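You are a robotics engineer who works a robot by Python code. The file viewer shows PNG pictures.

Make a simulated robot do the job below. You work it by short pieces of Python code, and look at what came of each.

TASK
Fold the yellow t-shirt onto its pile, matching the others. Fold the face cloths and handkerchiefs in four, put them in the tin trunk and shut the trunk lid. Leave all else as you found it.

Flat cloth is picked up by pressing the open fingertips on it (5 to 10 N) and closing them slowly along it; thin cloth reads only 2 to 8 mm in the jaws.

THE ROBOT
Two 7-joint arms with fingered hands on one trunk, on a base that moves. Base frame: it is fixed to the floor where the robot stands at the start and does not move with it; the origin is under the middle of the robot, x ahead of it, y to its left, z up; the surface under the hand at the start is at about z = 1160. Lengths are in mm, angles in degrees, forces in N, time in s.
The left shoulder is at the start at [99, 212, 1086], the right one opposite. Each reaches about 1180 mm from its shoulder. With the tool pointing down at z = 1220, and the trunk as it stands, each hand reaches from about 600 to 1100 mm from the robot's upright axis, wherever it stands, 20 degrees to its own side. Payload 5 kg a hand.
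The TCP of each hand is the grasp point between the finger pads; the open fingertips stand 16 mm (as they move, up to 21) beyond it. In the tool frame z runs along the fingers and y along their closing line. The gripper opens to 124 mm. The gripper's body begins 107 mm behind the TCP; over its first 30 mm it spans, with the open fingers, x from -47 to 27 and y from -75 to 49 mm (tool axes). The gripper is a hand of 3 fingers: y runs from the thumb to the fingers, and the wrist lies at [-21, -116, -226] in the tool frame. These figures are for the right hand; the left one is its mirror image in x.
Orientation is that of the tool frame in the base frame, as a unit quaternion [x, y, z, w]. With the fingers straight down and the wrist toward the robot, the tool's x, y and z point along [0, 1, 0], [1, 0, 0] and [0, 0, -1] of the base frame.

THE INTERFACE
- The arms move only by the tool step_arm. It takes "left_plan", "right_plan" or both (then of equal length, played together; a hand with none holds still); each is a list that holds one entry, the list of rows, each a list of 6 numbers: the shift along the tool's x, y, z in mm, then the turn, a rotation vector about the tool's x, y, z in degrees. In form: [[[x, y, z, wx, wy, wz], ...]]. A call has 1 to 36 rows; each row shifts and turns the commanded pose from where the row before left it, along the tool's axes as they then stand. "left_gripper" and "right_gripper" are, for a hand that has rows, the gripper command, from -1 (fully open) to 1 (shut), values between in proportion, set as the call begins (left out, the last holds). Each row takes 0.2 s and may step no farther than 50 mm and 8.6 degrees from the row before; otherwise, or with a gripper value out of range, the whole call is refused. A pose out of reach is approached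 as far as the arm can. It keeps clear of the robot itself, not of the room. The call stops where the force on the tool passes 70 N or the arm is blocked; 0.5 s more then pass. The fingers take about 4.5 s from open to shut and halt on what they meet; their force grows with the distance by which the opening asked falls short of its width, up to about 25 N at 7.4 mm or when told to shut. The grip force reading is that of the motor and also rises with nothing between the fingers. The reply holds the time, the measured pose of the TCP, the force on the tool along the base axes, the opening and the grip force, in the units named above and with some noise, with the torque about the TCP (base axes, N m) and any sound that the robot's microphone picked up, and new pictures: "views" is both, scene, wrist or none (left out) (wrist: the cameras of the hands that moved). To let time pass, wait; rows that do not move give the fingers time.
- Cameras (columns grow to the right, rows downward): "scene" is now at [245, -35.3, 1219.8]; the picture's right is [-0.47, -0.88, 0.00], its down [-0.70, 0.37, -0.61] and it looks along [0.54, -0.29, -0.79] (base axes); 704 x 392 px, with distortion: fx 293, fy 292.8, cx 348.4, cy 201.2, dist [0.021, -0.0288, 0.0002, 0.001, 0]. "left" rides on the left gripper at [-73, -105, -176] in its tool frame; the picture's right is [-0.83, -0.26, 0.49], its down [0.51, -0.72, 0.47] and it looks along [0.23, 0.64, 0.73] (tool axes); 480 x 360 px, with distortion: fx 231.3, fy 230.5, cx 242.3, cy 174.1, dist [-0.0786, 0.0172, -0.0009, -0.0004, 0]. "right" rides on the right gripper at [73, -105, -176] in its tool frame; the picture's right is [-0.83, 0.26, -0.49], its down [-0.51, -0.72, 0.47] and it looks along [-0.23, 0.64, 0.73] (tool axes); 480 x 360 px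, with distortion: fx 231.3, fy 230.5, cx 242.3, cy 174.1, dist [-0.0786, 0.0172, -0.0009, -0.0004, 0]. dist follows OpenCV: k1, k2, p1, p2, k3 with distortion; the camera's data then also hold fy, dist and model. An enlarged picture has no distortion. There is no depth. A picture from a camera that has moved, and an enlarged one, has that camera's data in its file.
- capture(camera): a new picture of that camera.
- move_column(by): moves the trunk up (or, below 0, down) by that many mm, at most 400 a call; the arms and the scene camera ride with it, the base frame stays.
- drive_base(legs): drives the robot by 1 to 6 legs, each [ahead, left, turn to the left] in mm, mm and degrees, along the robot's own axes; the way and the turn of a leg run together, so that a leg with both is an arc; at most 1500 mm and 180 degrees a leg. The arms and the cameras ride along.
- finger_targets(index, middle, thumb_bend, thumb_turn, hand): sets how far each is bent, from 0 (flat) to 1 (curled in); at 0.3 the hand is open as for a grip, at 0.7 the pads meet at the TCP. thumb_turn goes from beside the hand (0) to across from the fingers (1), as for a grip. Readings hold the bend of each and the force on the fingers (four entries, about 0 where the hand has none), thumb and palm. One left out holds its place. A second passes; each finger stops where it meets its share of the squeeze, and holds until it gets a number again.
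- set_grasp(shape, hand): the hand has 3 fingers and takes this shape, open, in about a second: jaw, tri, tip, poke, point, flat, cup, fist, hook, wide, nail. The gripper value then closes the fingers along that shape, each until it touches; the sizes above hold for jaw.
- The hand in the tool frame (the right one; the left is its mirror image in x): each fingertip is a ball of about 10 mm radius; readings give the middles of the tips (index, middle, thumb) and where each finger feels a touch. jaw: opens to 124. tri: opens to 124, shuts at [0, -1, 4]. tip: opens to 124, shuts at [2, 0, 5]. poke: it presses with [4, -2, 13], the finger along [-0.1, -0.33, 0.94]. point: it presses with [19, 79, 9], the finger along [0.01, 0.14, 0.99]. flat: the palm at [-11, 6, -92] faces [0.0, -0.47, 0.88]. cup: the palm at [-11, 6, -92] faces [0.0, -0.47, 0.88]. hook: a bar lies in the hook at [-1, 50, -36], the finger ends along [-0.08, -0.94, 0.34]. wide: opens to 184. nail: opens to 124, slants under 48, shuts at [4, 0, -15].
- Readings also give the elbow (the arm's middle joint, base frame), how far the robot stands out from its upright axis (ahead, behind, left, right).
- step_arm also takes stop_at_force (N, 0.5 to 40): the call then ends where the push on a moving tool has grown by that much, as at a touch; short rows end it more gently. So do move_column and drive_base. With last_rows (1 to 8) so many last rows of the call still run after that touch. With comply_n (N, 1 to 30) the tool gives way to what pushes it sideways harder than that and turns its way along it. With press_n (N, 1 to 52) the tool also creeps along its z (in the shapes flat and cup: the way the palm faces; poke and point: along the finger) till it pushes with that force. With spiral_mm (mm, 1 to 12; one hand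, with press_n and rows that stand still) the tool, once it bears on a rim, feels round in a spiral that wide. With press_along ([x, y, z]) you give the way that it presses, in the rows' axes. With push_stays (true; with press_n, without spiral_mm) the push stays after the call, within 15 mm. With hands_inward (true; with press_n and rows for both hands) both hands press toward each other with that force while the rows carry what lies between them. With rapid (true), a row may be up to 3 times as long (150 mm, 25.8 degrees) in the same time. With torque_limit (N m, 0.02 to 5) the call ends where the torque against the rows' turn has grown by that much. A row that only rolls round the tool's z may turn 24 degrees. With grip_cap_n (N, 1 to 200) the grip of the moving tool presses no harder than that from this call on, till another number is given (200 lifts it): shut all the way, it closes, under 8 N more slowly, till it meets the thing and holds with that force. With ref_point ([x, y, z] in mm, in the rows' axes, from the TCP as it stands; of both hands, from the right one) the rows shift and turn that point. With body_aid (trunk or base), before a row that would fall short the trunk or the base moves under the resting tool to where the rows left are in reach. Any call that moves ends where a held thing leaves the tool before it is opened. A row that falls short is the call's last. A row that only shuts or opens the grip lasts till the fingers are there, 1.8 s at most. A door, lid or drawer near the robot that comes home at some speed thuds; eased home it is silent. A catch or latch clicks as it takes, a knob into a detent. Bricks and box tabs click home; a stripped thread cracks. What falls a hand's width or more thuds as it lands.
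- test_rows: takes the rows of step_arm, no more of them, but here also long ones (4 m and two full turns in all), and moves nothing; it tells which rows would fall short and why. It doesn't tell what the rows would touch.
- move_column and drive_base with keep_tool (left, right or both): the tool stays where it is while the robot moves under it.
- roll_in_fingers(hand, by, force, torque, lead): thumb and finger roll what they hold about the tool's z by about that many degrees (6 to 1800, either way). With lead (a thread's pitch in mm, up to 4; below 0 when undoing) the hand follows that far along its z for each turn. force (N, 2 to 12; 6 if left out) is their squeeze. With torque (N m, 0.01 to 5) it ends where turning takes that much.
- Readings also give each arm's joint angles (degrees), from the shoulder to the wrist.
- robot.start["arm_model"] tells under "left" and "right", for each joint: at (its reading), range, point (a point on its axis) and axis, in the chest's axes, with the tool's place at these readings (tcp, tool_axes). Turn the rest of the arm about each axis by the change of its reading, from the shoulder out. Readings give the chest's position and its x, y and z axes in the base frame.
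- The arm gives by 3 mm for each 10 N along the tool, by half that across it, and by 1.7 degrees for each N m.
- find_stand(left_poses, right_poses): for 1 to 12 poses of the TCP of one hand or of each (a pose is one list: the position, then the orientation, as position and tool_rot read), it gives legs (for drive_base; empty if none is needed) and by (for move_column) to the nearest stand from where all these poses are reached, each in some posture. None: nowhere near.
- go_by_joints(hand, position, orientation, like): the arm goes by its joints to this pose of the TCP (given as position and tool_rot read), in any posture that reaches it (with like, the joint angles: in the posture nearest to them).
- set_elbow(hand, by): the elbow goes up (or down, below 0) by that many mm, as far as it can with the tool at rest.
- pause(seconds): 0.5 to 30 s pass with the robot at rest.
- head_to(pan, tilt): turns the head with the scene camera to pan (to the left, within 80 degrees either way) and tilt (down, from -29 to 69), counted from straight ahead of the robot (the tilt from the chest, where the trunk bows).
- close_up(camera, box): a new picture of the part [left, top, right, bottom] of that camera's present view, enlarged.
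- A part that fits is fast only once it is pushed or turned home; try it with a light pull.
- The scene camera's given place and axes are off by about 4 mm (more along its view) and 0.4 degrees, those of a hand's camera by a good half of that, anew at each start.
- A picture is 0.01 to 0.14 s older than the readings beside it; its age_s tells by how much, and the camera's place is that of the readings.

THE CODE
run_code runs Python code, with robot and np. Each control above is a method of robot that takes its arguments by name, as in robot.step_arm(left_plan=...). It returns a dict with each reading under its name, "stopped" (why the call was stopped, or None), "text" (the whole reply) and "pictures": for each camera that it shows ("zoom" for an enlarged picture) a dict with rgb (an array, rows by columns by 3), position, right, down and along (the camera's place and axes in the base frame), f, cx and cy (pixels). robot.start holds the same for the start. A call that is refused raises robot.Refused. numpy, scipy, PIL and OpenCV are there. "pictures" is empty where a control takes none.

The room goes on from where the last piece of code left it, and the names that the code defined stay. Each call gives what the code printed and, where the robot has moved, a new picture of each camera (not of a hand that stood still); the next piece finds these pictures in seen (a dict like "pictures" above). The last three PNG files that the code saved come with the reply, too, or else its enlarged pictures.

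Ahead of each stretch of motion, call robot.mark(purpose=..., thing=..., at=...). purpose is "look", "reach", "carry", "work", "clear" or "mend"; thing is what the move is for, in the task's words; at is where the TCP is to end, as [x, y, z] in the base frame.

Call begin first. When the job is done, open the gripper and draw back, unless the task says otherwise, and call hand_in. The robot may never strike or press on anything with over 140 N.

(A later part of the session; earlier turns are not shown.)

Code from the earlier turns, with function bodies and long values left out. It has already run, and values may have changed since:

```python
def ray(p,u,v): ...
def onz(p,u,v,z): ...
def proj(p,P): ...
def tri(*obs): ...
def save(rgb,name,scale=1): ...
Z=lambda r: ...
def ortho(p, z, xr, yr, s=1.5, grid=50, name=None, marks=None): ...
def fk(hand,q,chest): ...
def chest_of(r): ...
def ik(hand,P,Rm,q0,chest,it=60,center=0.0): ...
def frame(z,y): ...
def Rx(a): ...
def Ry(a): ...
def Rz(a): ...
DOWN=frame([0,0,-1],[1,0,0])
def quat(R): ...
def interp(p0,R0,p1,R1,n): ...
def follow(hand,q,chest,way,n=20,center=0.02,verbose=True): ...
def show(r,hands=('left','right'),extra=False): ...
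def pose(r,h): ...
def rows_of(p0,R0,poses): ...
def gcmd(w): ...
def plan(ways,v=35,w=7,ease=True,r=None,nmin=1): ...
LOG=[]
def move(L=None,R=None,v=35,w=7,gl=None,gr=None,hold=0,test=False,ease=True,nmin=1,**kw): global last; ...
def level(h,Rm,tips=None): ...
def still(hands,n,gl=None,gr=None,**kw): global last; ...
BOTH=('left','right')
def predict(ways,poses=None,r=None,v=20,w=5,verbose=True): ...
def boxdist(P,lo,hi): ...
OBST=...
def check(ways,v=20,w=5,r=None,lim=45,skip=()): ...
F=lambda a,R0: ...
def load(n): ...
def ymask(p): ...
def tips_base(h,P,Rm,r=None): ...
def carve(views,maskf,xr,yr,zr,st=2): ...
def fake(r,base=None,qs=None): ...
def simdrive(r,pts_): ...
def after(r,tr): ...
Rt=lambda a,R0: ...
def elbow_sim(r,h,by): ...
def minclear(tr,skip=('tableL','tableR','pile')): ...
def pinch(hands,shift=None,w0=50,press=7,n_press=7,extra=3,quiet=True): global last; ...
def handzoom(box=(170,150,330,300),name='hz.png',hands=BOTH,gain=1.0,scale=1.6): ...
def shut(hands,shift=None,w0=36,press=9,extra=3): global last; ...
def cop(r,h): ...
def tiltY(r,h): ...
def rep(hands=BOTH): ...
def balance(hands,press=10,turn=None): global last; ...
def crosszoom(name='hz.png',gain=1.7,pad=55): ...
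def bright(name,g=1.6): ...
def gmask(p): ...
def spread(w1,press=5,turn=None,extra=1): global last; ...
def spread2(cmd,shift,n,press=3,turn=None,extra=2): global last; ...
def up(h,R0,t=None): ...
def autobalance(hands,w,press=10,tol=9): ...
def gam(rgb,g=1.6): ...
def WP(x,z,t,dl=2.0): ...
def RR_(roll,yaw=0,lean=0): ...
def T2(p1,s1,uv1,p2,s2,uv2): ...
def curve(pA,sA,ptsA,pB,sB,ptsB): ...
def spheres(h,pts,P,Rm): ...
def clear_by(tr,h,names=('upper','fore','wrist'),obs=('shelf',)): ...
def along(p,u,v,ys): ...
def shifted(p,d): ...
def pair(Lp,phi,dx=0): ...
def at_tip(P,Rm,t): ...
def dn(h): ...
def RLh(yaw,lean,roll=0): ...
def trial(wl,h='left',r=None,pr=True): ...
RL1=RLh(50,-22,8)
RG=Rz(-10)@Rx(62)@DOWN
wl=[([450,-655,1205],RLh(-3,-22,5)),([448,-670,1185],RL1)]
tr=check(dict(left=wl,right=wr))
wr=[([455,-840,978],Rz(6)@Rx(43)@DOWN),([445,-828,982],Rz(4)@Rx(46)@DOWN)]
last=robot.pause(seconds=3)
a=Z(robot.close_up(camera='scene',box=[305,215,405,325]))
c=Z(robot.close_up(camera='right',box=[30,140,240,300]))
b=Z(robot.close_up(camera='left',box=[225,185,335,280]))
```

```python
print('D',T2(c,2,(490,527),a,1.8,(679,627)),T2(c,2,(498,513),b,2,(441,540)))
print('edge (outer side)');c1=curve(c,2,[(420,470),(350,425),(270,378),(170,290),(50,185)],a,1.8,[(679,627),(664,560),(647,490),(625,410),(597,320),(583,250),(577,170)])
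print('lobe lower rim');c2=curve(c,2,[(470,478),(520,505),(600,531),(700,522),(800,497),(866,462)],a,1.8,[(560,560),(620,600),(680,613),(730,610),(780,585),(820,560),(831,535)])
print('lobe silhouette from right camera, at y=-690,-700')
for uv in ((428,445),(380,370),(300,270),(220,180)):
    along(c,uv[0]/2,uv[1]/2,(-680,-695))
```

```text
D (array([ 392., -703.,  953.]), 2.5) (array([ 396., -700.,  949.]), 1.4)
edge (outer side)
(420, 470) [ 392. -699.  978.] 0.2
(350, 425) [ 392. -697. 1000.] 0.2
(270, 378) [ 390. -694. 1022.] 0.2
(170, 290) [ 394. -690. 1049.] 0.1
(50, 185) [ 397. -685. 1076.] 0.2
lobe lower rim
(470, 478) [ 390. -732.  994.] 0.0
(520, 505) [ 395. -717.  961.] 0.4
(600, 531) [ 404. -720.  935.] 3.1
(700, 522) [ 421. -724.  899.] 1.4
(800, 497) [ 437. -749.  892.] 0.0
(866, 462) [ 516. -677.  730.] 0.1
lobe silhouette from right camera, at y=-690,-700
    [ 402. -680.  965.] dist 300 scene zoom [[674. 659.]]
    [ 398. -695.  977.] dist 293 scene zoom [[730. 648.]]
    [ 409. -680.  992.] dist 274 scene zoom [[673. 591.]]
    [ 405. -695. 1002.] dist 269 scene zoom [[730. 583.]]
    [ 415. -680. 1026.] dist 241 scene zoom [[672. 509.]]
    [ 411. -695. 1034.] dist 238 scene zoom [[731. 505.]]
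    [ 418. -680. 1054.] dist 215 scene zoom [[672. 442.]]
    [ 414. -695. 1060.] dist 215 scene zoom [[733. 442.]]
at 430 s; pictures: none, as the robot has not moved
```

```python
for yaw,lean,roll,P in ((64,-8,8,[455,-660,1185]),(62,-5,15,[462,-660,1185]),(60,0,15,[470,-670,1185])):
    print('L',yaw,lean,end=' '); tr=trial([(P,RLh(yaw,lean,roll))]); print('   minclear',minclear(tr))
for by in (0,-100,-160):
    r2=elbow_sim(last,'right',by) if by else last
    for psi,th in ((-8,65),(-12,75),(0,70)):
        RG=Rz(psi)@Rx(th)@DOWN; G=np.array([385,-680,1010.])
        print('R',by,psi,th,end=' '); trial([(G-80*RG[:,2],RG),(G,RG),(G-[0,0,40],RG)],'right',r=r2)
```

```text
L 64 -8 5 [ 144.   15. -118.  133.  100.  -81.  171.] elb [ 389. -344. 1664.] wrist [ 371. -712. 1419.] margin J7 1 q2max 31 err 0.0 armclear 217
   minclear 40.5460023678946
L 62 -5 6 [ 113.   23.  -92.  136.   82. -114.  171.] elb [ 478. -286. 1446.] wrist [ 347. -708. 1407.] margin J6 1 q2max 31 err 6.0 armclear 203
   minclear 39.962014956165916
L 60 0 7 [ 117.   19.  -96.  134.   81. -114.  171.] elb [ 481. -316. 1473.] wrist [ 344. -730. 1398.] margin J6 1 q2max 31 err 5.3 armclear 216
   minclear 35.212288822386235
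R 0 -8 65 14 [ 15.  63. -56. 141. -27. -31. 140.] elb [   73. -1279.  1116.] wrist [ 241. -875. 1046.] margin J4 1 q2max 86 err 74.2 armclear 168
R 0 -12 75 14 [ 11.  61. -57. 138. -53. -29. 166.] elb [   56. -1273.  1103.] wrist [ 225. -874. 1008.] margin J4 1 q2max 85 err 24.8 armclear 171
R 0 0 70 13 [  9.  62. -47. 137. -17. -14. 131.] elb [   53. -1277.  1110.] wrist [ 269. -899. 1027.] margin J4 1 q2max 85 err 0.0 armclear 167
R -100 -8 65 14 [-11.  44. -24. 141.  15. -28.  86.] elb [  -69. -1191.  1021.] wrist [ 241. -875. 1046.] margin J4 1 q2max 69 err 72.7 armclear 168
R -100 -12 75 14 [-19.  33. -17. 138.  31. -18.  67.] elb [ -140. -1124.   995.] wrist [ 225. -874. 1008.] margin J4 1 q2max 69 err 24.5 armclear 172
R -100 0 70 13 [-10.  45. -21. 137.  47. -22.  58.] elb [  -60. -1196.  1023.] wrist [ 269. -899. 1027.] margin J4 1 q2max 71 err 0.0 armclear 167
R -160 -8 65 14 [-14.  38. -19. 141.  24. -30.  73.] elb [  -98. -1157.  1002.] wrist [ 241. -875. 1046.] margin J4 1 q2max 60 err 71.3 armclear 168
R -160 -12 75 14 [-21.  28. -14. 138.  42. -22.  54.] elb [ -161. -1090.   983.] wrist [ 225. -874. 1008.] margin J4 1 q2max 60 err 24.2 armclear 171
R -160 0 70 13 [-13.  39. -16. 137.  54. -27.  48.] elb [  -87. -1161.  1001.] wrist [ 269. -899. 1027.] margin J4 1 q2max 60 err 0.0 armclear 167
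at 430 s; pictures: none, as the robot has not moved
```

```python
RL1=RLh(50,-22,8)
wl=[([455,-670,1150],RL1),([440,-668,1108],RLh(50,-23,8)),([412,-665,1075],RLh(50,-25,8))]
RG=Rz(-8)@Rx(48)@DOWN
wr=[([438,-825,955],Rz(0)@Rx(46)@DOWN),([420,-818,925],Rz(-4)@Rx(47)@DOWN),([395,-805,900],RG)]
tr=check(dict(left=wl,right=wr)); mc=minclear(tr); print(mc)
if mc>15 and max(t[4] for h in tr for t in tr[h])<1:
    move(wl,wr,v=14,w=5,hold=3); show(last,BOTH)
    a=Z(robot.close_up(camera='scene',box=[290,240,430,365])); 
    c=Z(robot.close_up(camera='right',box=[20,110,280,320])); 
    save(gam(a['rgb'],1.3),'a.png',1.8); save(gam(c['rgb'],1.5),'c.png',2)
```

```text
left 8 rows; end q [103.  33. -97. 140.  75. -93. 160.] elb [ 450. -208. 1366.] err 0.0 minmargin J4 4 | near: {'shelf': (17, 'knuckle', 2)}
right 8 rows; end q [  1.  74. -41. 137. -14. -27. 125.] elb [   39. -1320.  1199.] err 0.0 minmargin J4 7 | near: {}
  arm-arm (185, 'thumbtip', 'cam', 7)
16.97127066269637
t 432.3 stopped: None
  left pos [412.1, -665.3, 1074.7] F [0.0, 0.0, -0.5] w 0.0 gf 11.4 ff [0.1, 0.0, 0.1, 0.0, 0.1, 0.1]
     q [103.0, 33.2, -97.2, 139.7, 74.5, -93.7, 160.4] elb [451.0, -208.0, 1364.1] tips [[-7.5, 4.3, 4.8], [15.7, 0.6, 4.1], [2.9, -13.4, 3.6]]
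  right pos [394.9, -804.8, 900.4] F [0.3, 0.0, -0.6] w 45.2 gf 0.0 ff [0.1, 0.1, 0.0, 0.0, 0.0, 0.0]
     q [1.0, 73.4, -41.0, 137.3, -14.7, -26.7, 125.1] elb [38.1, -1318.7, 1198.0] tips [[8.7, 32.3, 5.3], [-16.0, 32.7, 4.6], [0.2, -33.8, 4.0]]
   left_mean force : [-0.11, -0.03, -0.62]
   right_mean force : [0.13, 0.07, -0.54]
   left joints allow a turn about the tool's z of : [10.0, -20.0]
   right joints allow a turn about the tool's z of : [120.0, -360.0]
   stops so far : 2
at 433 s; pictures: scene, right, left, a.png, c.png
```

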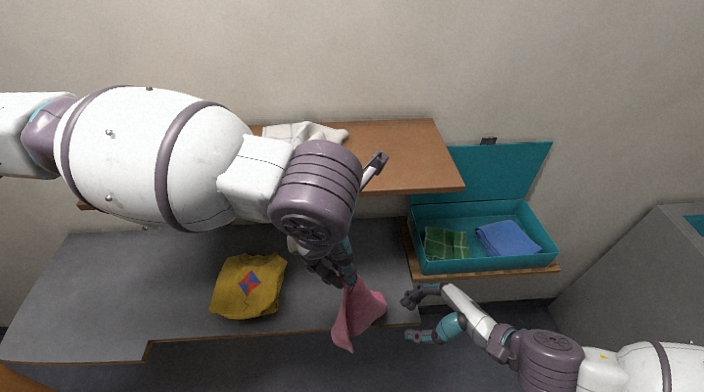

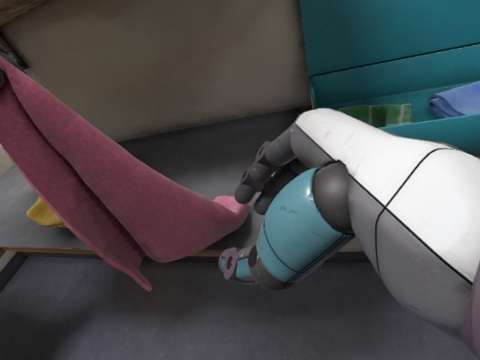

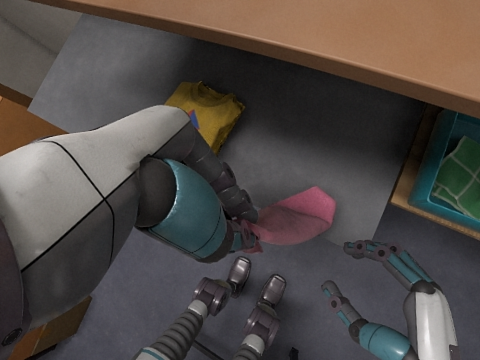

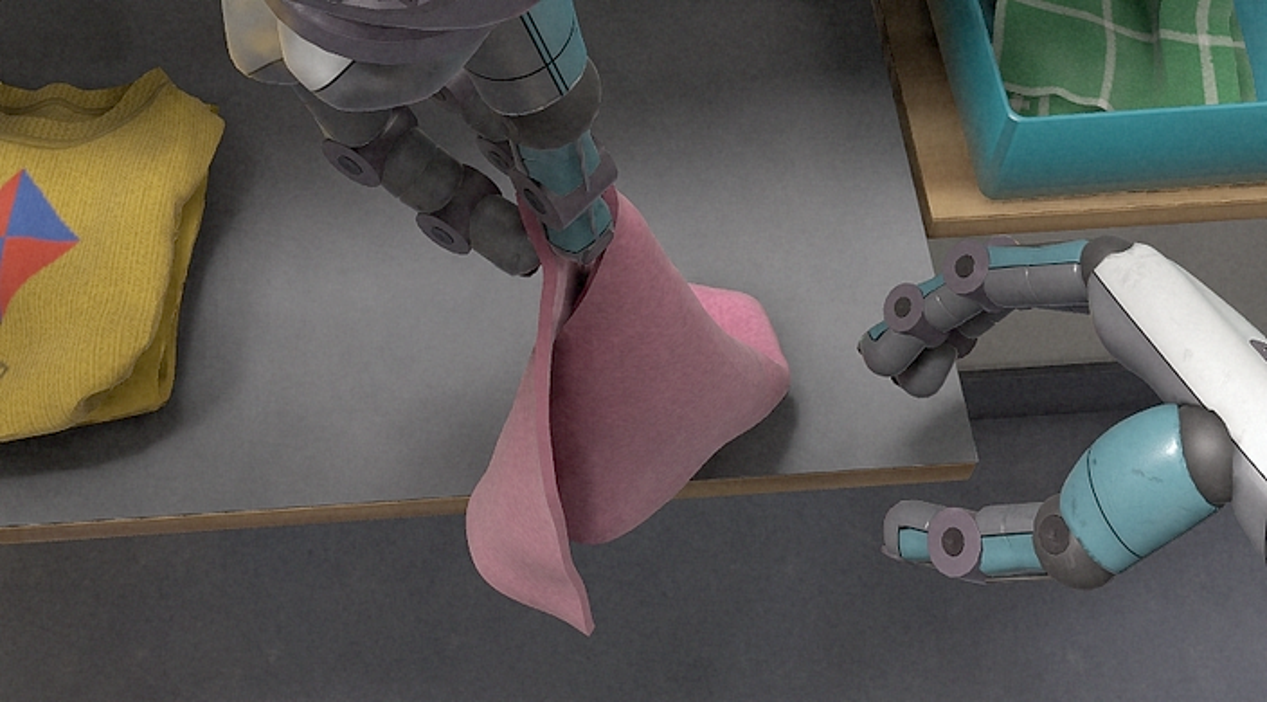

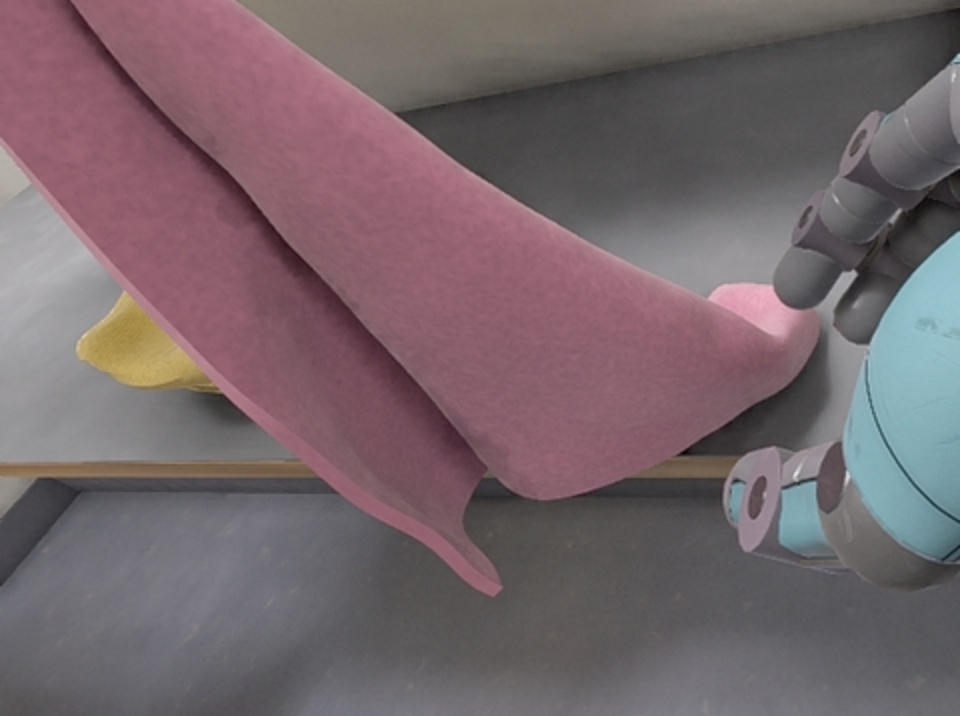

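```python
print('D',T2(c,2,(498,592),a,1.8,(591,632)))
print('edge');c1=curve(c,2,[(460,560),(420,530),(350,488),(270,425),(180,350)],a,1.8,[(591,632),(575,580),(560,530),(547,450),(542,380),(548,300)])
print('bottom edge');c1=curve(c,2,[(490,565),(466,530),(468,500),(485,470)],a,1.8,[(591,632),(560,615),(520,600),(485,580),(468,530)])
print('lobe rim');c2=curve(c,2,[(540,499),(620,480),(700,437),(780,390)],a,1.8,[(570,540),(600,543),(640,525),(690,480),(730,440),(785,395)])
```

```text
D (array([ 352., -681.,  844.]), 4.1)
edge
(460, 560) [ 351. -680.  866.] 0.1
(420, 530) [ 353. -678.  885.] 0.0
(350, 488) [ 353. -675.  914.] 0.2
(270, 425) [ 357. -671.  944.] 0.0
(180, 350) [ 361. -668.  974.] 0.1
bottom edge
(490, 565) [ 354. -681.  852.] 0.1
(466, 530) [ 369. -656.  843.] 0.0
(468, 500) [ 386. -640.  831.] 0.1
(485, 470) [ 402. -635.  824.] 0.1
lobe rim
(540, 499) [ 384. -686.  846.] 3.9
(620, 480) [ 403. -697.  814.] 0.1
(700, 437) [ 423. -728.  811.] 0.1
(780, 390) [ 449. -758.  803.] 0.0
at 433 s; pictures: none, as the robot has not moved
```

```python
for psi,th in ((-22,78),(-15,80),(-25,72)):
    RG=Rz(psi)@Rx(th)@DOWN; ty=RG[:,1]; G=np.array([362,-662,869.])-13*ty
    wr=[([362,-770,885],Rz((psi-8)/2)@Rx((th+48)/2)@DOWN),(G-55*RG[:,2],RG),(G,RG)]
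    print(psi,th,G.round()); tr=check(dict(right=wr),lim=120); print('  wrist',tr['right'][-1][1][5].round())
    _=move(R=wr,v=20,w=5,test=True)
```

```text
-22 78 [ 350. -657.  869.]
right 11 rows; end q [-26.  25. -23. 126. -56.  -3. 143.] elb [ -205. -1058.   991.] err 0.0 minmargin J4 7 | near: {'tableR': (61, 'knuckle', 10), 'chair': (55, 'fore', 5), 'trF': (112, 'knuckle', 0), 'trL': (108, 'knuckle', 0)}
  arm-arm (166, 'fingers', 'knuckle', 10)
  wrist [ 158. -822.  895.]
11 rows; every row is in reach
right fingertips at the last pose, as now bent (base frame): [[383.0, -663.0, 877.0], [382.0, -668.0, 853.0], [320.0, -641.0, 869.0]]
-15 80 [ 349. -659.  869.]
right 11 rows; end q [-23.  30. -24. 124. -49.   2. 141.] elb [ -173. -1094.   992.] err 0.0 minmargin J4 7 | near: {'tableR': (57, 'knuckle', 10), 'chair': (36, 'fore', 10), 'trF': (112, 'knuckle', 0), 'trL': (108, 'knuckle', 0)}
  arm-arm (166, 'fingers', 'knuckle', 10)
  wrist [ 179. -847.  887.]
11 rows; every row is in reach
right fingertips at the last pose, as now bent (base frame): [[383.0, -661.0, 877.0], [382.0, -665.0, 852.0], [318.0, -646.0, 868.0]]
-25 72 [ 350. -657.  869.]
right 11 rows; end q [-22.  31. -31. 129. -55. -18. 142.] elb [ -169. -1103.   996.] err 0.0 minmargin J4 7 | near: {'tableR': (64, 'fingers', 10), 'chair': (32, 'fore', 10), 'trF': (112, 'knuckle', 0), 'trL': (109, 'knuckle', 0)}
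  arm-arm (163, 'fingers', 'knuckle', 10)
  wrist [ 152. -808.  918.]
11 rows; every row is in reach
right fingertips at the last pose, as now bent (base frame): [[383.0, -663.0, 876.0], [381.0, -671.0, 852.0], [321.0, -639.0, 868.0]]
at 433 s; pictures: scene
```

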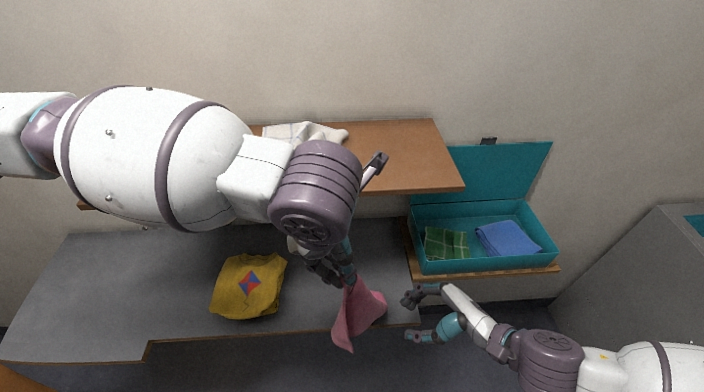

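```python
for psi,th,mp,mt in ((0,75,5,58),(-8,72,5,55),(-8,72,-20,50),(-15,70,-25,50),(-20,75,-28,52),(-10,78,15,65),(0,68,0,58),(-25,75,-32,55)):
    RG=Rz(psi)@Rx(th)@DOWN; ty=RG[:,1]; G=np.array([364,-660,869.])-13*ty
    wr=[([368,-765,880],Rz(mp)@Rx(mt)@DOWN),(G-50*RG[:,2],RG),(G,RG)]
    print(psi,th,mp,mt,end=' '); tr=trial(wr,'right'); print('      chair',round(clear_by(tr,'right',obs=('chair','seat'))),'min elbow x',round(min(t[1][3][0] for t in tr['right'])))
```

```text
0 75 5 58 11 [ -6.  48. -39. 124. -19.   0. 121.] elb [  -37. -1210.  1032.] wrist [ 235. -883.  907.] margin J4 8 q2max 73 err 0.0 armclear 244
      chair 43 min elbow x -48
-8 72 5 55 11 [-13.  43. -34. 127. -25.  -8. 122.] elb [  -85. -1181.  1017.] wrist [ 206. -861.  918.] margin J4 8 q2max 73 err 0.0 armclear 244
      chair 21 min elbow x -101
-8 72 -20 50 12 [ -9.  46. -39. 127. -45. -11. 144.] elb [  -60. -1199.  1026.] wrist [ 206. -861.  918.] margin J4 4 q2max 71 err 0.0 armclear 253
      chair 32 min elbow x -91
-15 70 -25 50 12 [-11.  44. -40. 130. -50. -20. 145.] elb [  -75. -1187.  1019.] wrist [ 183. -838.  926.] margin J4 4 q2max 72 err 0.0 armclear 252
      chair 23 min elbow x -101
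-20 75 -28 52 13 [-17.  38. -36. 127. -67. -17. 160.] elb [ -121. -1149.  1004.] wrist [ 166. -826.  907.] margin J4 4 q2max 72 err 0.0 armclear 252
      chair 14 min elbow x -165
-10 78 15 65 15 [-17.  37. -29. 125.  -4.  -0. 100.] elb [ -125. -1143.  1002.] wrist [ 198. -859.  895.] margin J4 8 q2max 74 err 0.0 armclear 236
      chair 14 min elbow x -135
0 68 0 58 10 [ -1.  53. -45. 128. -24. -10. 125.] elb [   -2. -1233.  1051.] wrist [ 235. -877.  934.] margin J4 8 q2max 73 err 0.0 armclear 247
      chair 76 min elbow x -19
-25 75 -32 55 13 [-17.  37. -38. 128. -70. -23. 162.] elb [ -128. -1138.   999.] wrist [ 153. -808.  907.] margin J4 4 q2max 72 err 0.0 armclear 252
      chair 14 min elbow x -175
at 433 s; pictures: none, as the robot has not moved
```

```python
for by in (60,110):
  r2=elbow_sim(last,'right',by); print('start',np.round(r2['right_joint angles']))
  for psi,th,mp,mt in ((0,75,-3,58),(-8,72,-12,55),(-15,72,-18,55),(0,68,-3,56)):
    RG=Rz(psi)@Rx(th)@DOWN; ty=RG[:,1]; G=np.array([364,-660,869.])-13*ty
    wr=[([370,-760,878],Rz(mp)@Rx(mt)@DOWN),(G-50*RG[:,2],RG),(G,RG)]
    print(by,psi,th,end=' '); tr=trial(wr,'right',r=r2); print('      chair',round(clear_by(tr,'right',obs=('chair','seat'))),'min elbow x',round(min(t[1][3][0] for t in tr['right'])))
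```

```text
start [ 53.  78. -99. 137. -33. -33. 151.]
60 0 75 10 [ -7.  48. -38. 124. -69.   0. 171.] elb [  -39. -1208.  1031.] wrist [ 235. -883.  907.] margin J7 1 q2max 78 err 0.0 armclear 249
      chair 42 min elbow x -88
60 -8 72 10 [  5.  55. -57. 127. -66. -22. 171.] elb [   23. -1240.  1057.] wrist [ 206. -861.  918.] margin J7 1 q2max 77 err 0.0 armclear 251
      chair 84 min elbow x -44
60 -15 72 10 [  7.  54. -63. 128. -66. -33. 171.] elb [   29. -1234.  1050.] wrist [ 182. -840.  918.] margin J7 1 q2max 77 err 0.0 armclear 253
      chair 81 min elbow x -44
60 0 68 10 [ 23.  60. -74. 128. -61. -21. 171.] elb [  101. -1265.  1099.] wrist [ 235. -877.  934.] margin J7 1 q2max 78 err 0.0 armclear 248
      chair 160 min elbow x 33
start [  94.   72. -144.  137.  -43.  -41.  168.]
110 0 75 10 [ -7.  48. -38. 124. -69.   0. 171.] elb [  -39. -1208.  1031.] wrist [ 235. -883.  907.] margin J7 1 q2max 74 err 0.0 armclear 249
      chair 42 min elbow x -88
110 -8 72 10 [  5.  55. -57. 127. -66. -22. 171.] elb [   23. -1240.  1057.] wrist [ 206. -861.  918.] margin J7 1 q2max 70 err 0.0 armclear 251
      chair 84 min elbow x -44
110 -15 72 10 [  7.  54. -63. 128. -66. -33. 171.] elb [   29. -1234.  1050.] wrist [ 182. -840.  918.] margin J7 1 q2max 70 err 0.0 armclear 253
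      chair 81 min elbow x -44
110 0 68 10 [ 23.  60. -74. 128. -61. -21. 171.] elb [  101. -1265.  1099.] wrist [ 235. -877.  934.] margin J7 1 q2max 73 err 0.0 armclear 248
      chair 160 min elbow x 33
at 433 s; pictures: none, as the robot has not moved
```

```python
RG=Rz(2)@Rx(68)@DOWN
wr=[([366,-762,882],Rz(0)@Rx(59)@DOWN),([341,-708,874],RG),([345,-667,871],RG)]
tr=check(dict(right=wr),lim=90); print(min(t[1][3][0] for t in tr['right']))
if clear_by(tr,'right',obs=('chair','seat'))>50 and max(t[4] for t in tr['right'])<1:
    move(R=wr,v=[18,16,10],w=5,hold=1); show(last,['right'])
    a=Z(robot.close_up(camera='scene',box=[305,270,415,375])); 
    c=Z(robot.close_up(camera='right',box=[130,130,310,310])); 
    save(gam(a['rgb'],1.3),'a.png',1.5); save(gam(c['rgb'],1.5),'c.png',2)
```

```text
right 9 rows; end q [  0.  55. -46. 128. -24.  -8. 127.] elb [    5. -1243.  1063.] err 0.0 minmargin J4 8 | near: {'tableR': (63, 'knuckle', 8)}
  arm-arm (153, 'fingers', 'knuckle', 8)
-20.8278299237193
t 436.0 stopped: None
  right pos [345.3, -666.7, 871.1] F [-0.1, 0.6, -0.2] w 45.2 gf 0.1 ff [0.0, 0.0, 0.0, 0.1, 0.0, 0.1]
     q [-0.1, 54.5, -45.7, 128.0, -20.3, -7.6, 123.0] elb [3.0, -1242.0, 1061.8] tips [[8.7, 32.3, 5.3], [-16.0, 32.7, 4.6], [0.2, -33.8, 4.0]]
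   right joints allow a turn about the tool's z of : [130.0, -360.0]
   stops so far : 2
at 436 s; pictures: scene, right, a.png, c.png
```

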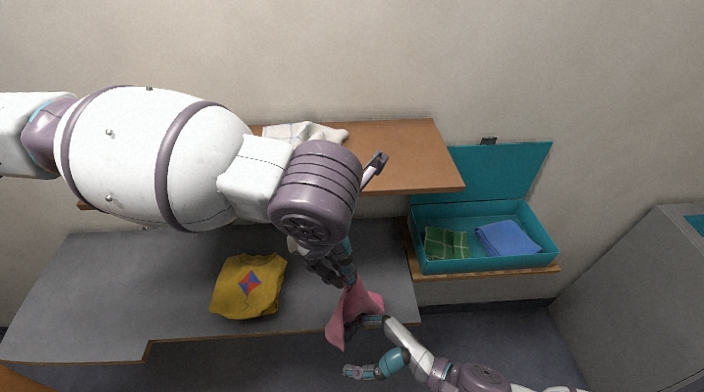

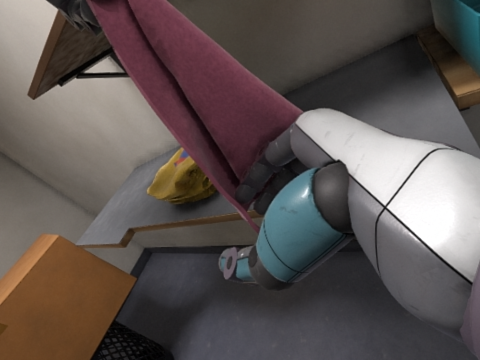

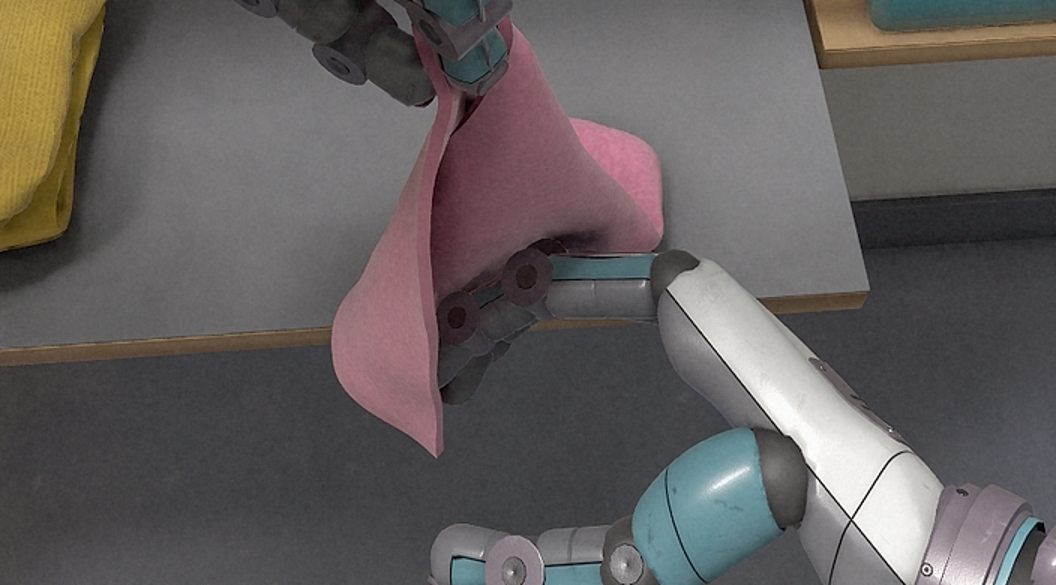

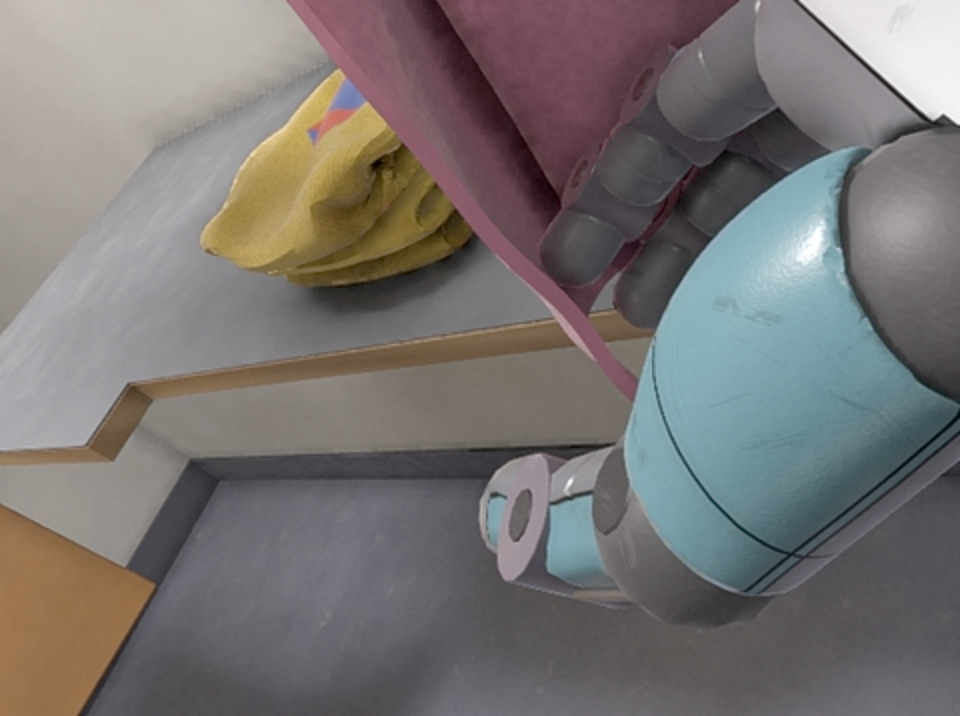

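```python
c1=curve(c,2,[(630,392),(590,345),(545,290),(500,250),(440,175)],a,1.5,[(437,456),(436,400),(434,340),(429,280),(428,210),(440,140)])
P,Rm=pose(last,'right')
for t in last['right_fingertips']: 
    X=P+Rm@np.array(t); print(X.round(),np.round(proj(a,X)*1.5))
```

```text
(630, 392) [ 357. -662.  843.] 2.7
(590, 345) [ 355. -663.  864.] 0.0
(545, 290) [ 357. -663.  884.] 0.1
(500, 250) [ 357. -663.  902.] 0.0
(440, 175) [ 360. -663.  925.] 0.1
[ 377. -657.  877.] [[420. 376.]]
[ 378. -667.  854.] [[446. 394.]]
[ 311. -664.  870.] [[447. 575.]]
at 436 s; pictures: none, as the robot has not moved
```

```python
fc=np.array([-3.5,32.5,5]); Fp=P+Rm@fc
RG2=Rz(-13)@Rx(65)@DOWN
wr=[(at_tip(Fp+[2,5,3],RG2,fc),RG2)]
tr=trial(wr,'right'); ch=clear_by(tr,'right',obs=('chair','seat')); print(ch,(wr[0][0]+RG2@np.array([0,-34,4])).round())
if ch>35:
    move(R=wr,v=10,w=4,hold=1); show(last,['right'])
    a=Z(robot.close_up(camera='scene',box=[305,270,415,375])); 
    c=Z(robot.close_up(camera='right',box=[130,130,310,310])); 
    save(gam(a['rgb'],1.3),'a.png',1.5); save(gam(c['rgb'],1.5),'c.png',2)
```

```text
5 [-12.  43. -38. 133. -29. -22. 121.] elb [  -84. -1180.  1016.] wrist [ 186. -835.  950.] margin J4 11 q2max 53 err 0.0 armclear 303
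19.998235248253025 [ 315. -642.  872.]
at 436 s; pictures: none, as the robot has not moved
```

```python
for by in (25,45):
    r2=elbow_sim(last,'right',by); tr=trial(wr,'right',r=r2); ch=clear_by(tr,'right',obs=('chair','seat')); print(by,np.round(r2['right_joint angles']),ch)
RG2=Rz(-13)@Rx(58)@DOWN
wr2=[(at_tip(Fp+[2,5,3],RG2,fc),RG2)]
tr=trial(wr2,'right'); print(clear_by(tr,'right',obs=('chair','seat')))
```

```text
5 [  9.  55. -64. 133. -51. -35. 153.] elb [   43. -1240.  1057.] wrist [ 186. -835.  950.] margin J4 11 q2max 59 err 0.0 armclear 303
25 [ 11.  59. -59. 128. -54. -13. 160.] 108.41640316542237
5 [  43.   57. -103.  133.  -56.  -51.  170.] elb [  184. -1249.  1108.] wrist [ 186. -835.  950.] margin J7 1 q2max 61 err 0.0 armclear 302
45 [ 21.  61. -72. 128. -63. -18. 172.] 184.74627232197759
5 [ -6.  47. -45. 136. -27. -33. 118.] elb [  -42. -1199.  1022.] wrist [ 189. -824.  976.] margin J4 8 q2max 54 err 0.0 armclear 301
32.775758440692314
at 436 s; pictures: none, as the robot has not moved
```

```python
last=robot.set_elbow(hand='right',by=18); LOG.append(last)
RG2=Rz(-13)@Rx(66)@DOWN
wr=[(at_tip(Fp+[2,5,3],RG2,fc),RG2)]
tr=trial(wr,'right'); ch=clear_by(tr,'right',obs=('chair','seat')); print(ch)
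if ch>35:
    move(R=wr,v=10,w=4,hold=1); show(last,['right'])
    a=Z(robot.close_up(camera='scene',box=[305,270,415,375])); 
    c=Z(robot.close_up(camera='right',box=[130,130,310,310])); 
    save(gam(a['rgb'],1.3),'a.png',1.5); save(gam(c['rgb'],1.5),'c.png',2)
```

```text
5 [ -0.  51. -53. 132. -48. -29. 147.] elb [   -6. -1224.  1042.] wrist [ 186. -836.  946.] margin J4 12 q2max 57 err 0.0 armclear 303
66.57964262309778
t 438.8 stopped: None
  right pos [346.9, -653.0, 873.5] F [0.0, 0.2, -0.4] w 45.2 gf 0.1 ff [0.0, 0.0, 0.0, 0.0, 0.1, 0.0]
     q [-2.4, 50.4, -50.8, 131.9, -46.5, -27.7, 144.1] elb [-17.9, -1219.0, 1038.0] tips [[8.7, 32.3, 5.3], [-16.0, 32.7, 4.6], [0.2, -33.8, 4.0]]
   right joints allow a turn about the tool's z of : [130.0, -10.0]
   stops so far : 2
at 439 s; pictures: scene, right, a.png, c.png
```

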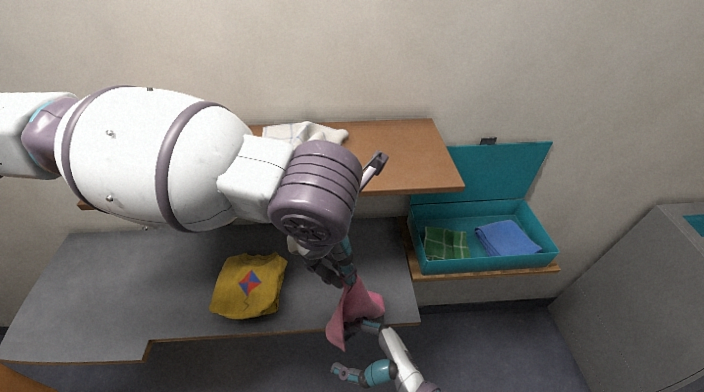

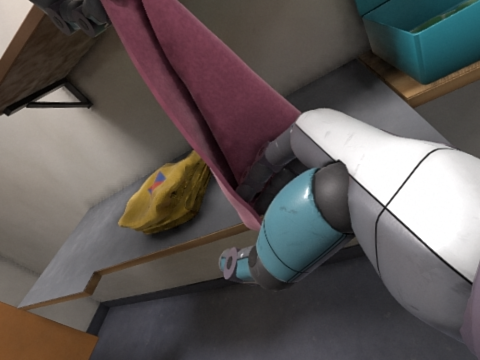

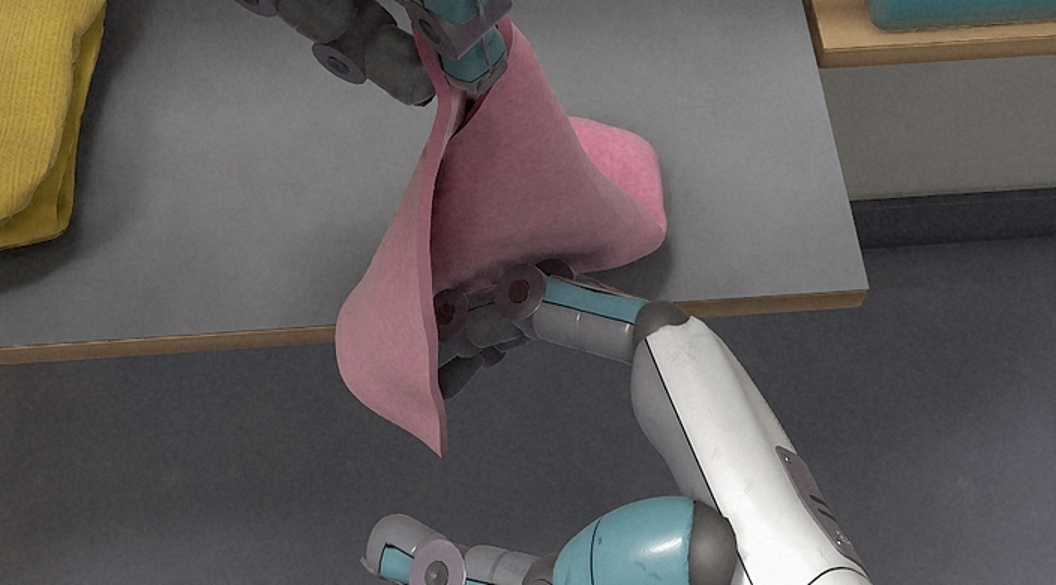

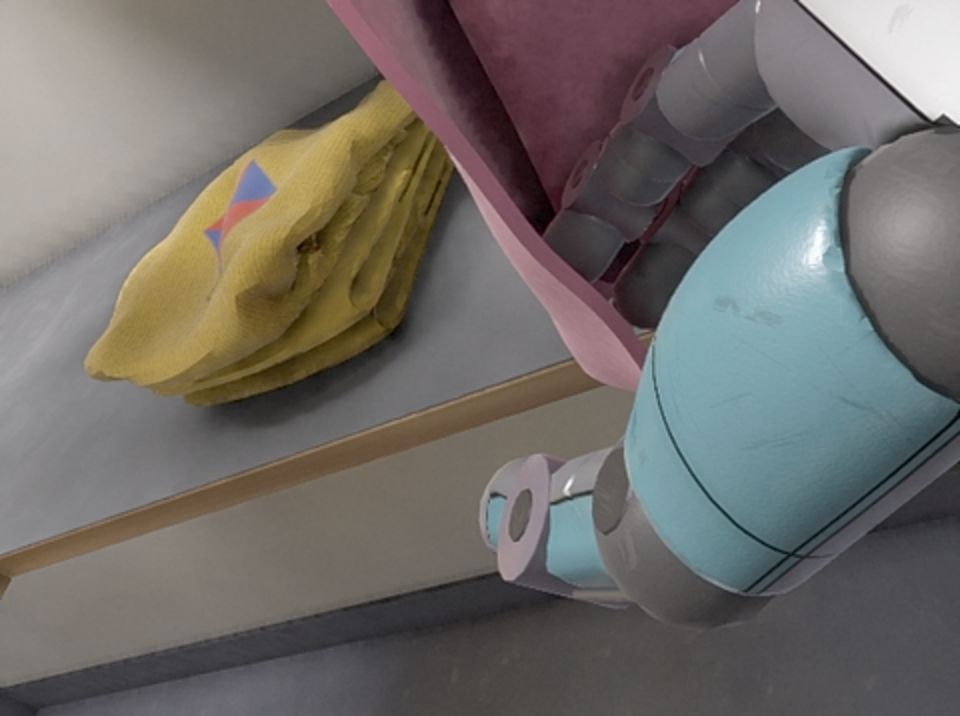

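```python
last=robot.step_arm(right_plan=[[[0,2.2,0.5,0,0,0]]*9+[[0]*6]*3],right_gripper=1); LOG.append(last); show(last,['right'])
a=Z(robot.close_up(camera='scene',box=[305,270,415,375])); 
c=Z(robot.close_up(camera='right',box=[160,160,300,290])); 
save(gam(a['rgb'],1.3),'a.png',1.5); save(gam(c['rgb'],1.5),'c.png',2)
```

```text
t 441.9 stopped: None
  right pos [367.5, -653.3, 872.3] F [0.1, 0.0, 0.8] w 0.0 gf 25.2 ff [0.1, 0.1, 0.1, 0.1, 0.0, 0.0]
     q [0.8, 50.3, -51.6, 130.6, -43.8, -27.5, 143.7] elb [0.0, -1218.0, 1035.0] tips [[17.0, 2.5, 3.5], [-15.9, 2.5, 5.5], [0.4, -7.4, 4.4]]
   left_mean force : [-0.17, -0.07, -1.31]
   right_mean force : [-0.05, 0.18, 0.26]
   right joints allow a turn about the tool's z of : [130.0, -20.0]
   stops so far : 2
at 443 s; pictures: scene, right, a.png, c.png
```

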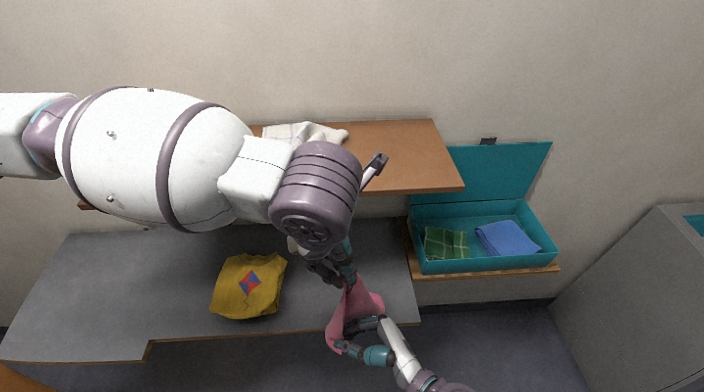

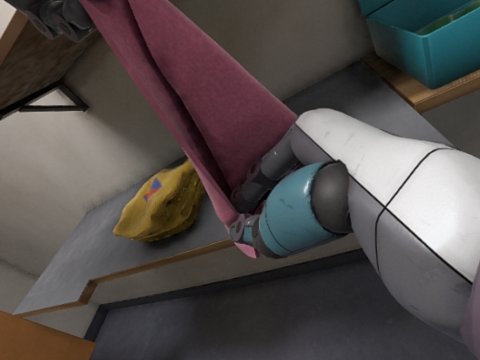

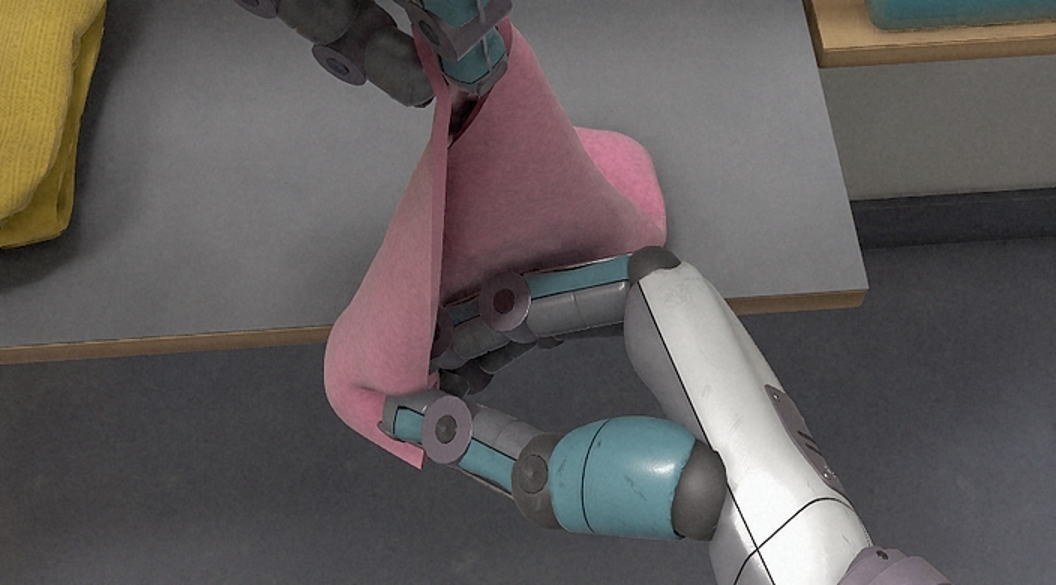

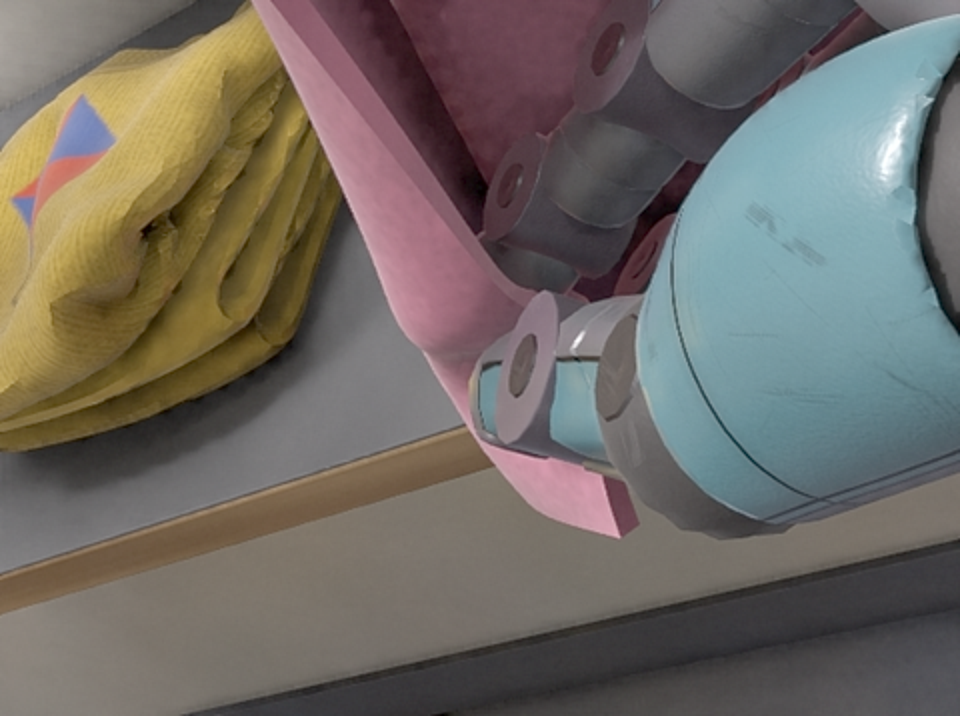

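```python
import inspect
print(last['text'])
print(OBST)
S=robot.capture(camera='scene')['pictures']['scene']; save(S['rgb'],'s.png',2)
Lc=robot.capture(camera='left')['pictures']['left']; save(Lc['rgb'],'l.png',2)
Rc=robot.capture(camera='right')['pictures']['right']; save(Rc['rgb'],'r.png',2)
```

```text
time: 441.9
left_position: [412.0, -665.1, 1074.2]
left_tool_rot: [0.32, 0.92, -0.225, -0.007]
left_wrist_force: [-0.4, 0.0, -1.9]
left_mean force: [-0.17, -0.07, -1.31]
left_moment: [0.05, -0.05, -0.01]
left_grip_width: 0.0
left_finger_force: 11.1
left_shape: jaw
left_bend: [0.7, 0.72, 0.7, 1.0]
left_finger forces: [0.1, 0.0, 0.0, 0.0, 0.0, 0.1]
left_fingertips: [[-7.5, 4.3, 4.8], [15.7, 0.6, 4.1], [2.7, -12.9, 3.1]]
left_joint angles: [102.8, 33.2, -97.4, 139.7, 74.3, -93.6, 160.3]
left_elbow: [450.0, -208.0, 1364.9]
right_position: [367.5, -653.3, 872.3]
right_tool_rot: [0.656, 0.523, 0.427, -0.338]
right_wrist_force: [0.1, 0.0, 0.8]
right_mean force: [-0.05, 0.18, 0.26]
right_moment: [0.09, -0.05, -0.05]
right_grip_width: 0.0
right_finger_force: 25.2
right_shape: jaw
right_bend: [0.7, 0.71, 0.7, 1.0]
right_finger forces: [0.1, 0.1, 0.1, 0.1, 0.0, 0.0]
right_fingertips: [[17.0, 2.5, 3.5], [-15.9, 2.5, 5.5], [0.4, -7.4, 4.4]]
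right_joint angles: [0.8, 50.3, -51.6, 130.6, -43.8, -27.5, 143.7]
right_elbow: [0.0, -1218.0, 1035.0]
right joints allow a turn about the tool's z of: [130.0, -20.0]
trunk travel left (down, up): [-542.0, 21.0]
robot x, y, heading: [11.3, -655.6, 0.4]
stands out: [520.0, 260.0, 520.0, 650.0]
chest position: [14.7, -655.9, 1364.7]
chest axes: [[0.9795, 0.0091, -0.201], [-0.0093, 1.0, 0.0], [0.201, 0.0019, 0.9796]]
head pan, tilt: [-4.0, 45.9]
stops so far: 2
{'box': ([-200, 220, 510], [388, 800, 862]), 'shelf': ([527, -906, 1137], [770, -200, 1162]), 'bracket': ([680, -255, 1060], [770, -215, 1140]), 'wall': ([766, -3000, 0], [900, 3000, 3000]), 'tableL': ([377, -196, 780], [770, 192, 800]), 'tableR': ([420, -852, 780], [770, -196, 800]), 'pile': ([445, -515, 800], [628, -340, 882]), 'lid': ([746, -1246, 878], [774, -891, 1105]), 'cabinet': ([150, -2300, 0], [770, -1420, 900]), 'chair': ([-600, -1330, 0], [-80, -1180, 920]), 'seat': ([-620, -1300, 0], [-90, -850, 500]), 'bracketR': ([680, -882, 1060], [770, -845, 1140]), 'trF': ([552, -1246, 800], [557, -891, 878]), 'trL': ([548, -896, 800], [747, -891, 878]), 'trR': ([548, -1246, 800], [747, -1241, 878]), 'trB': ([746, -1246, 800], [751, -891, 878])}
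at 445 s; pictures: s.png, l.png, r.png
```

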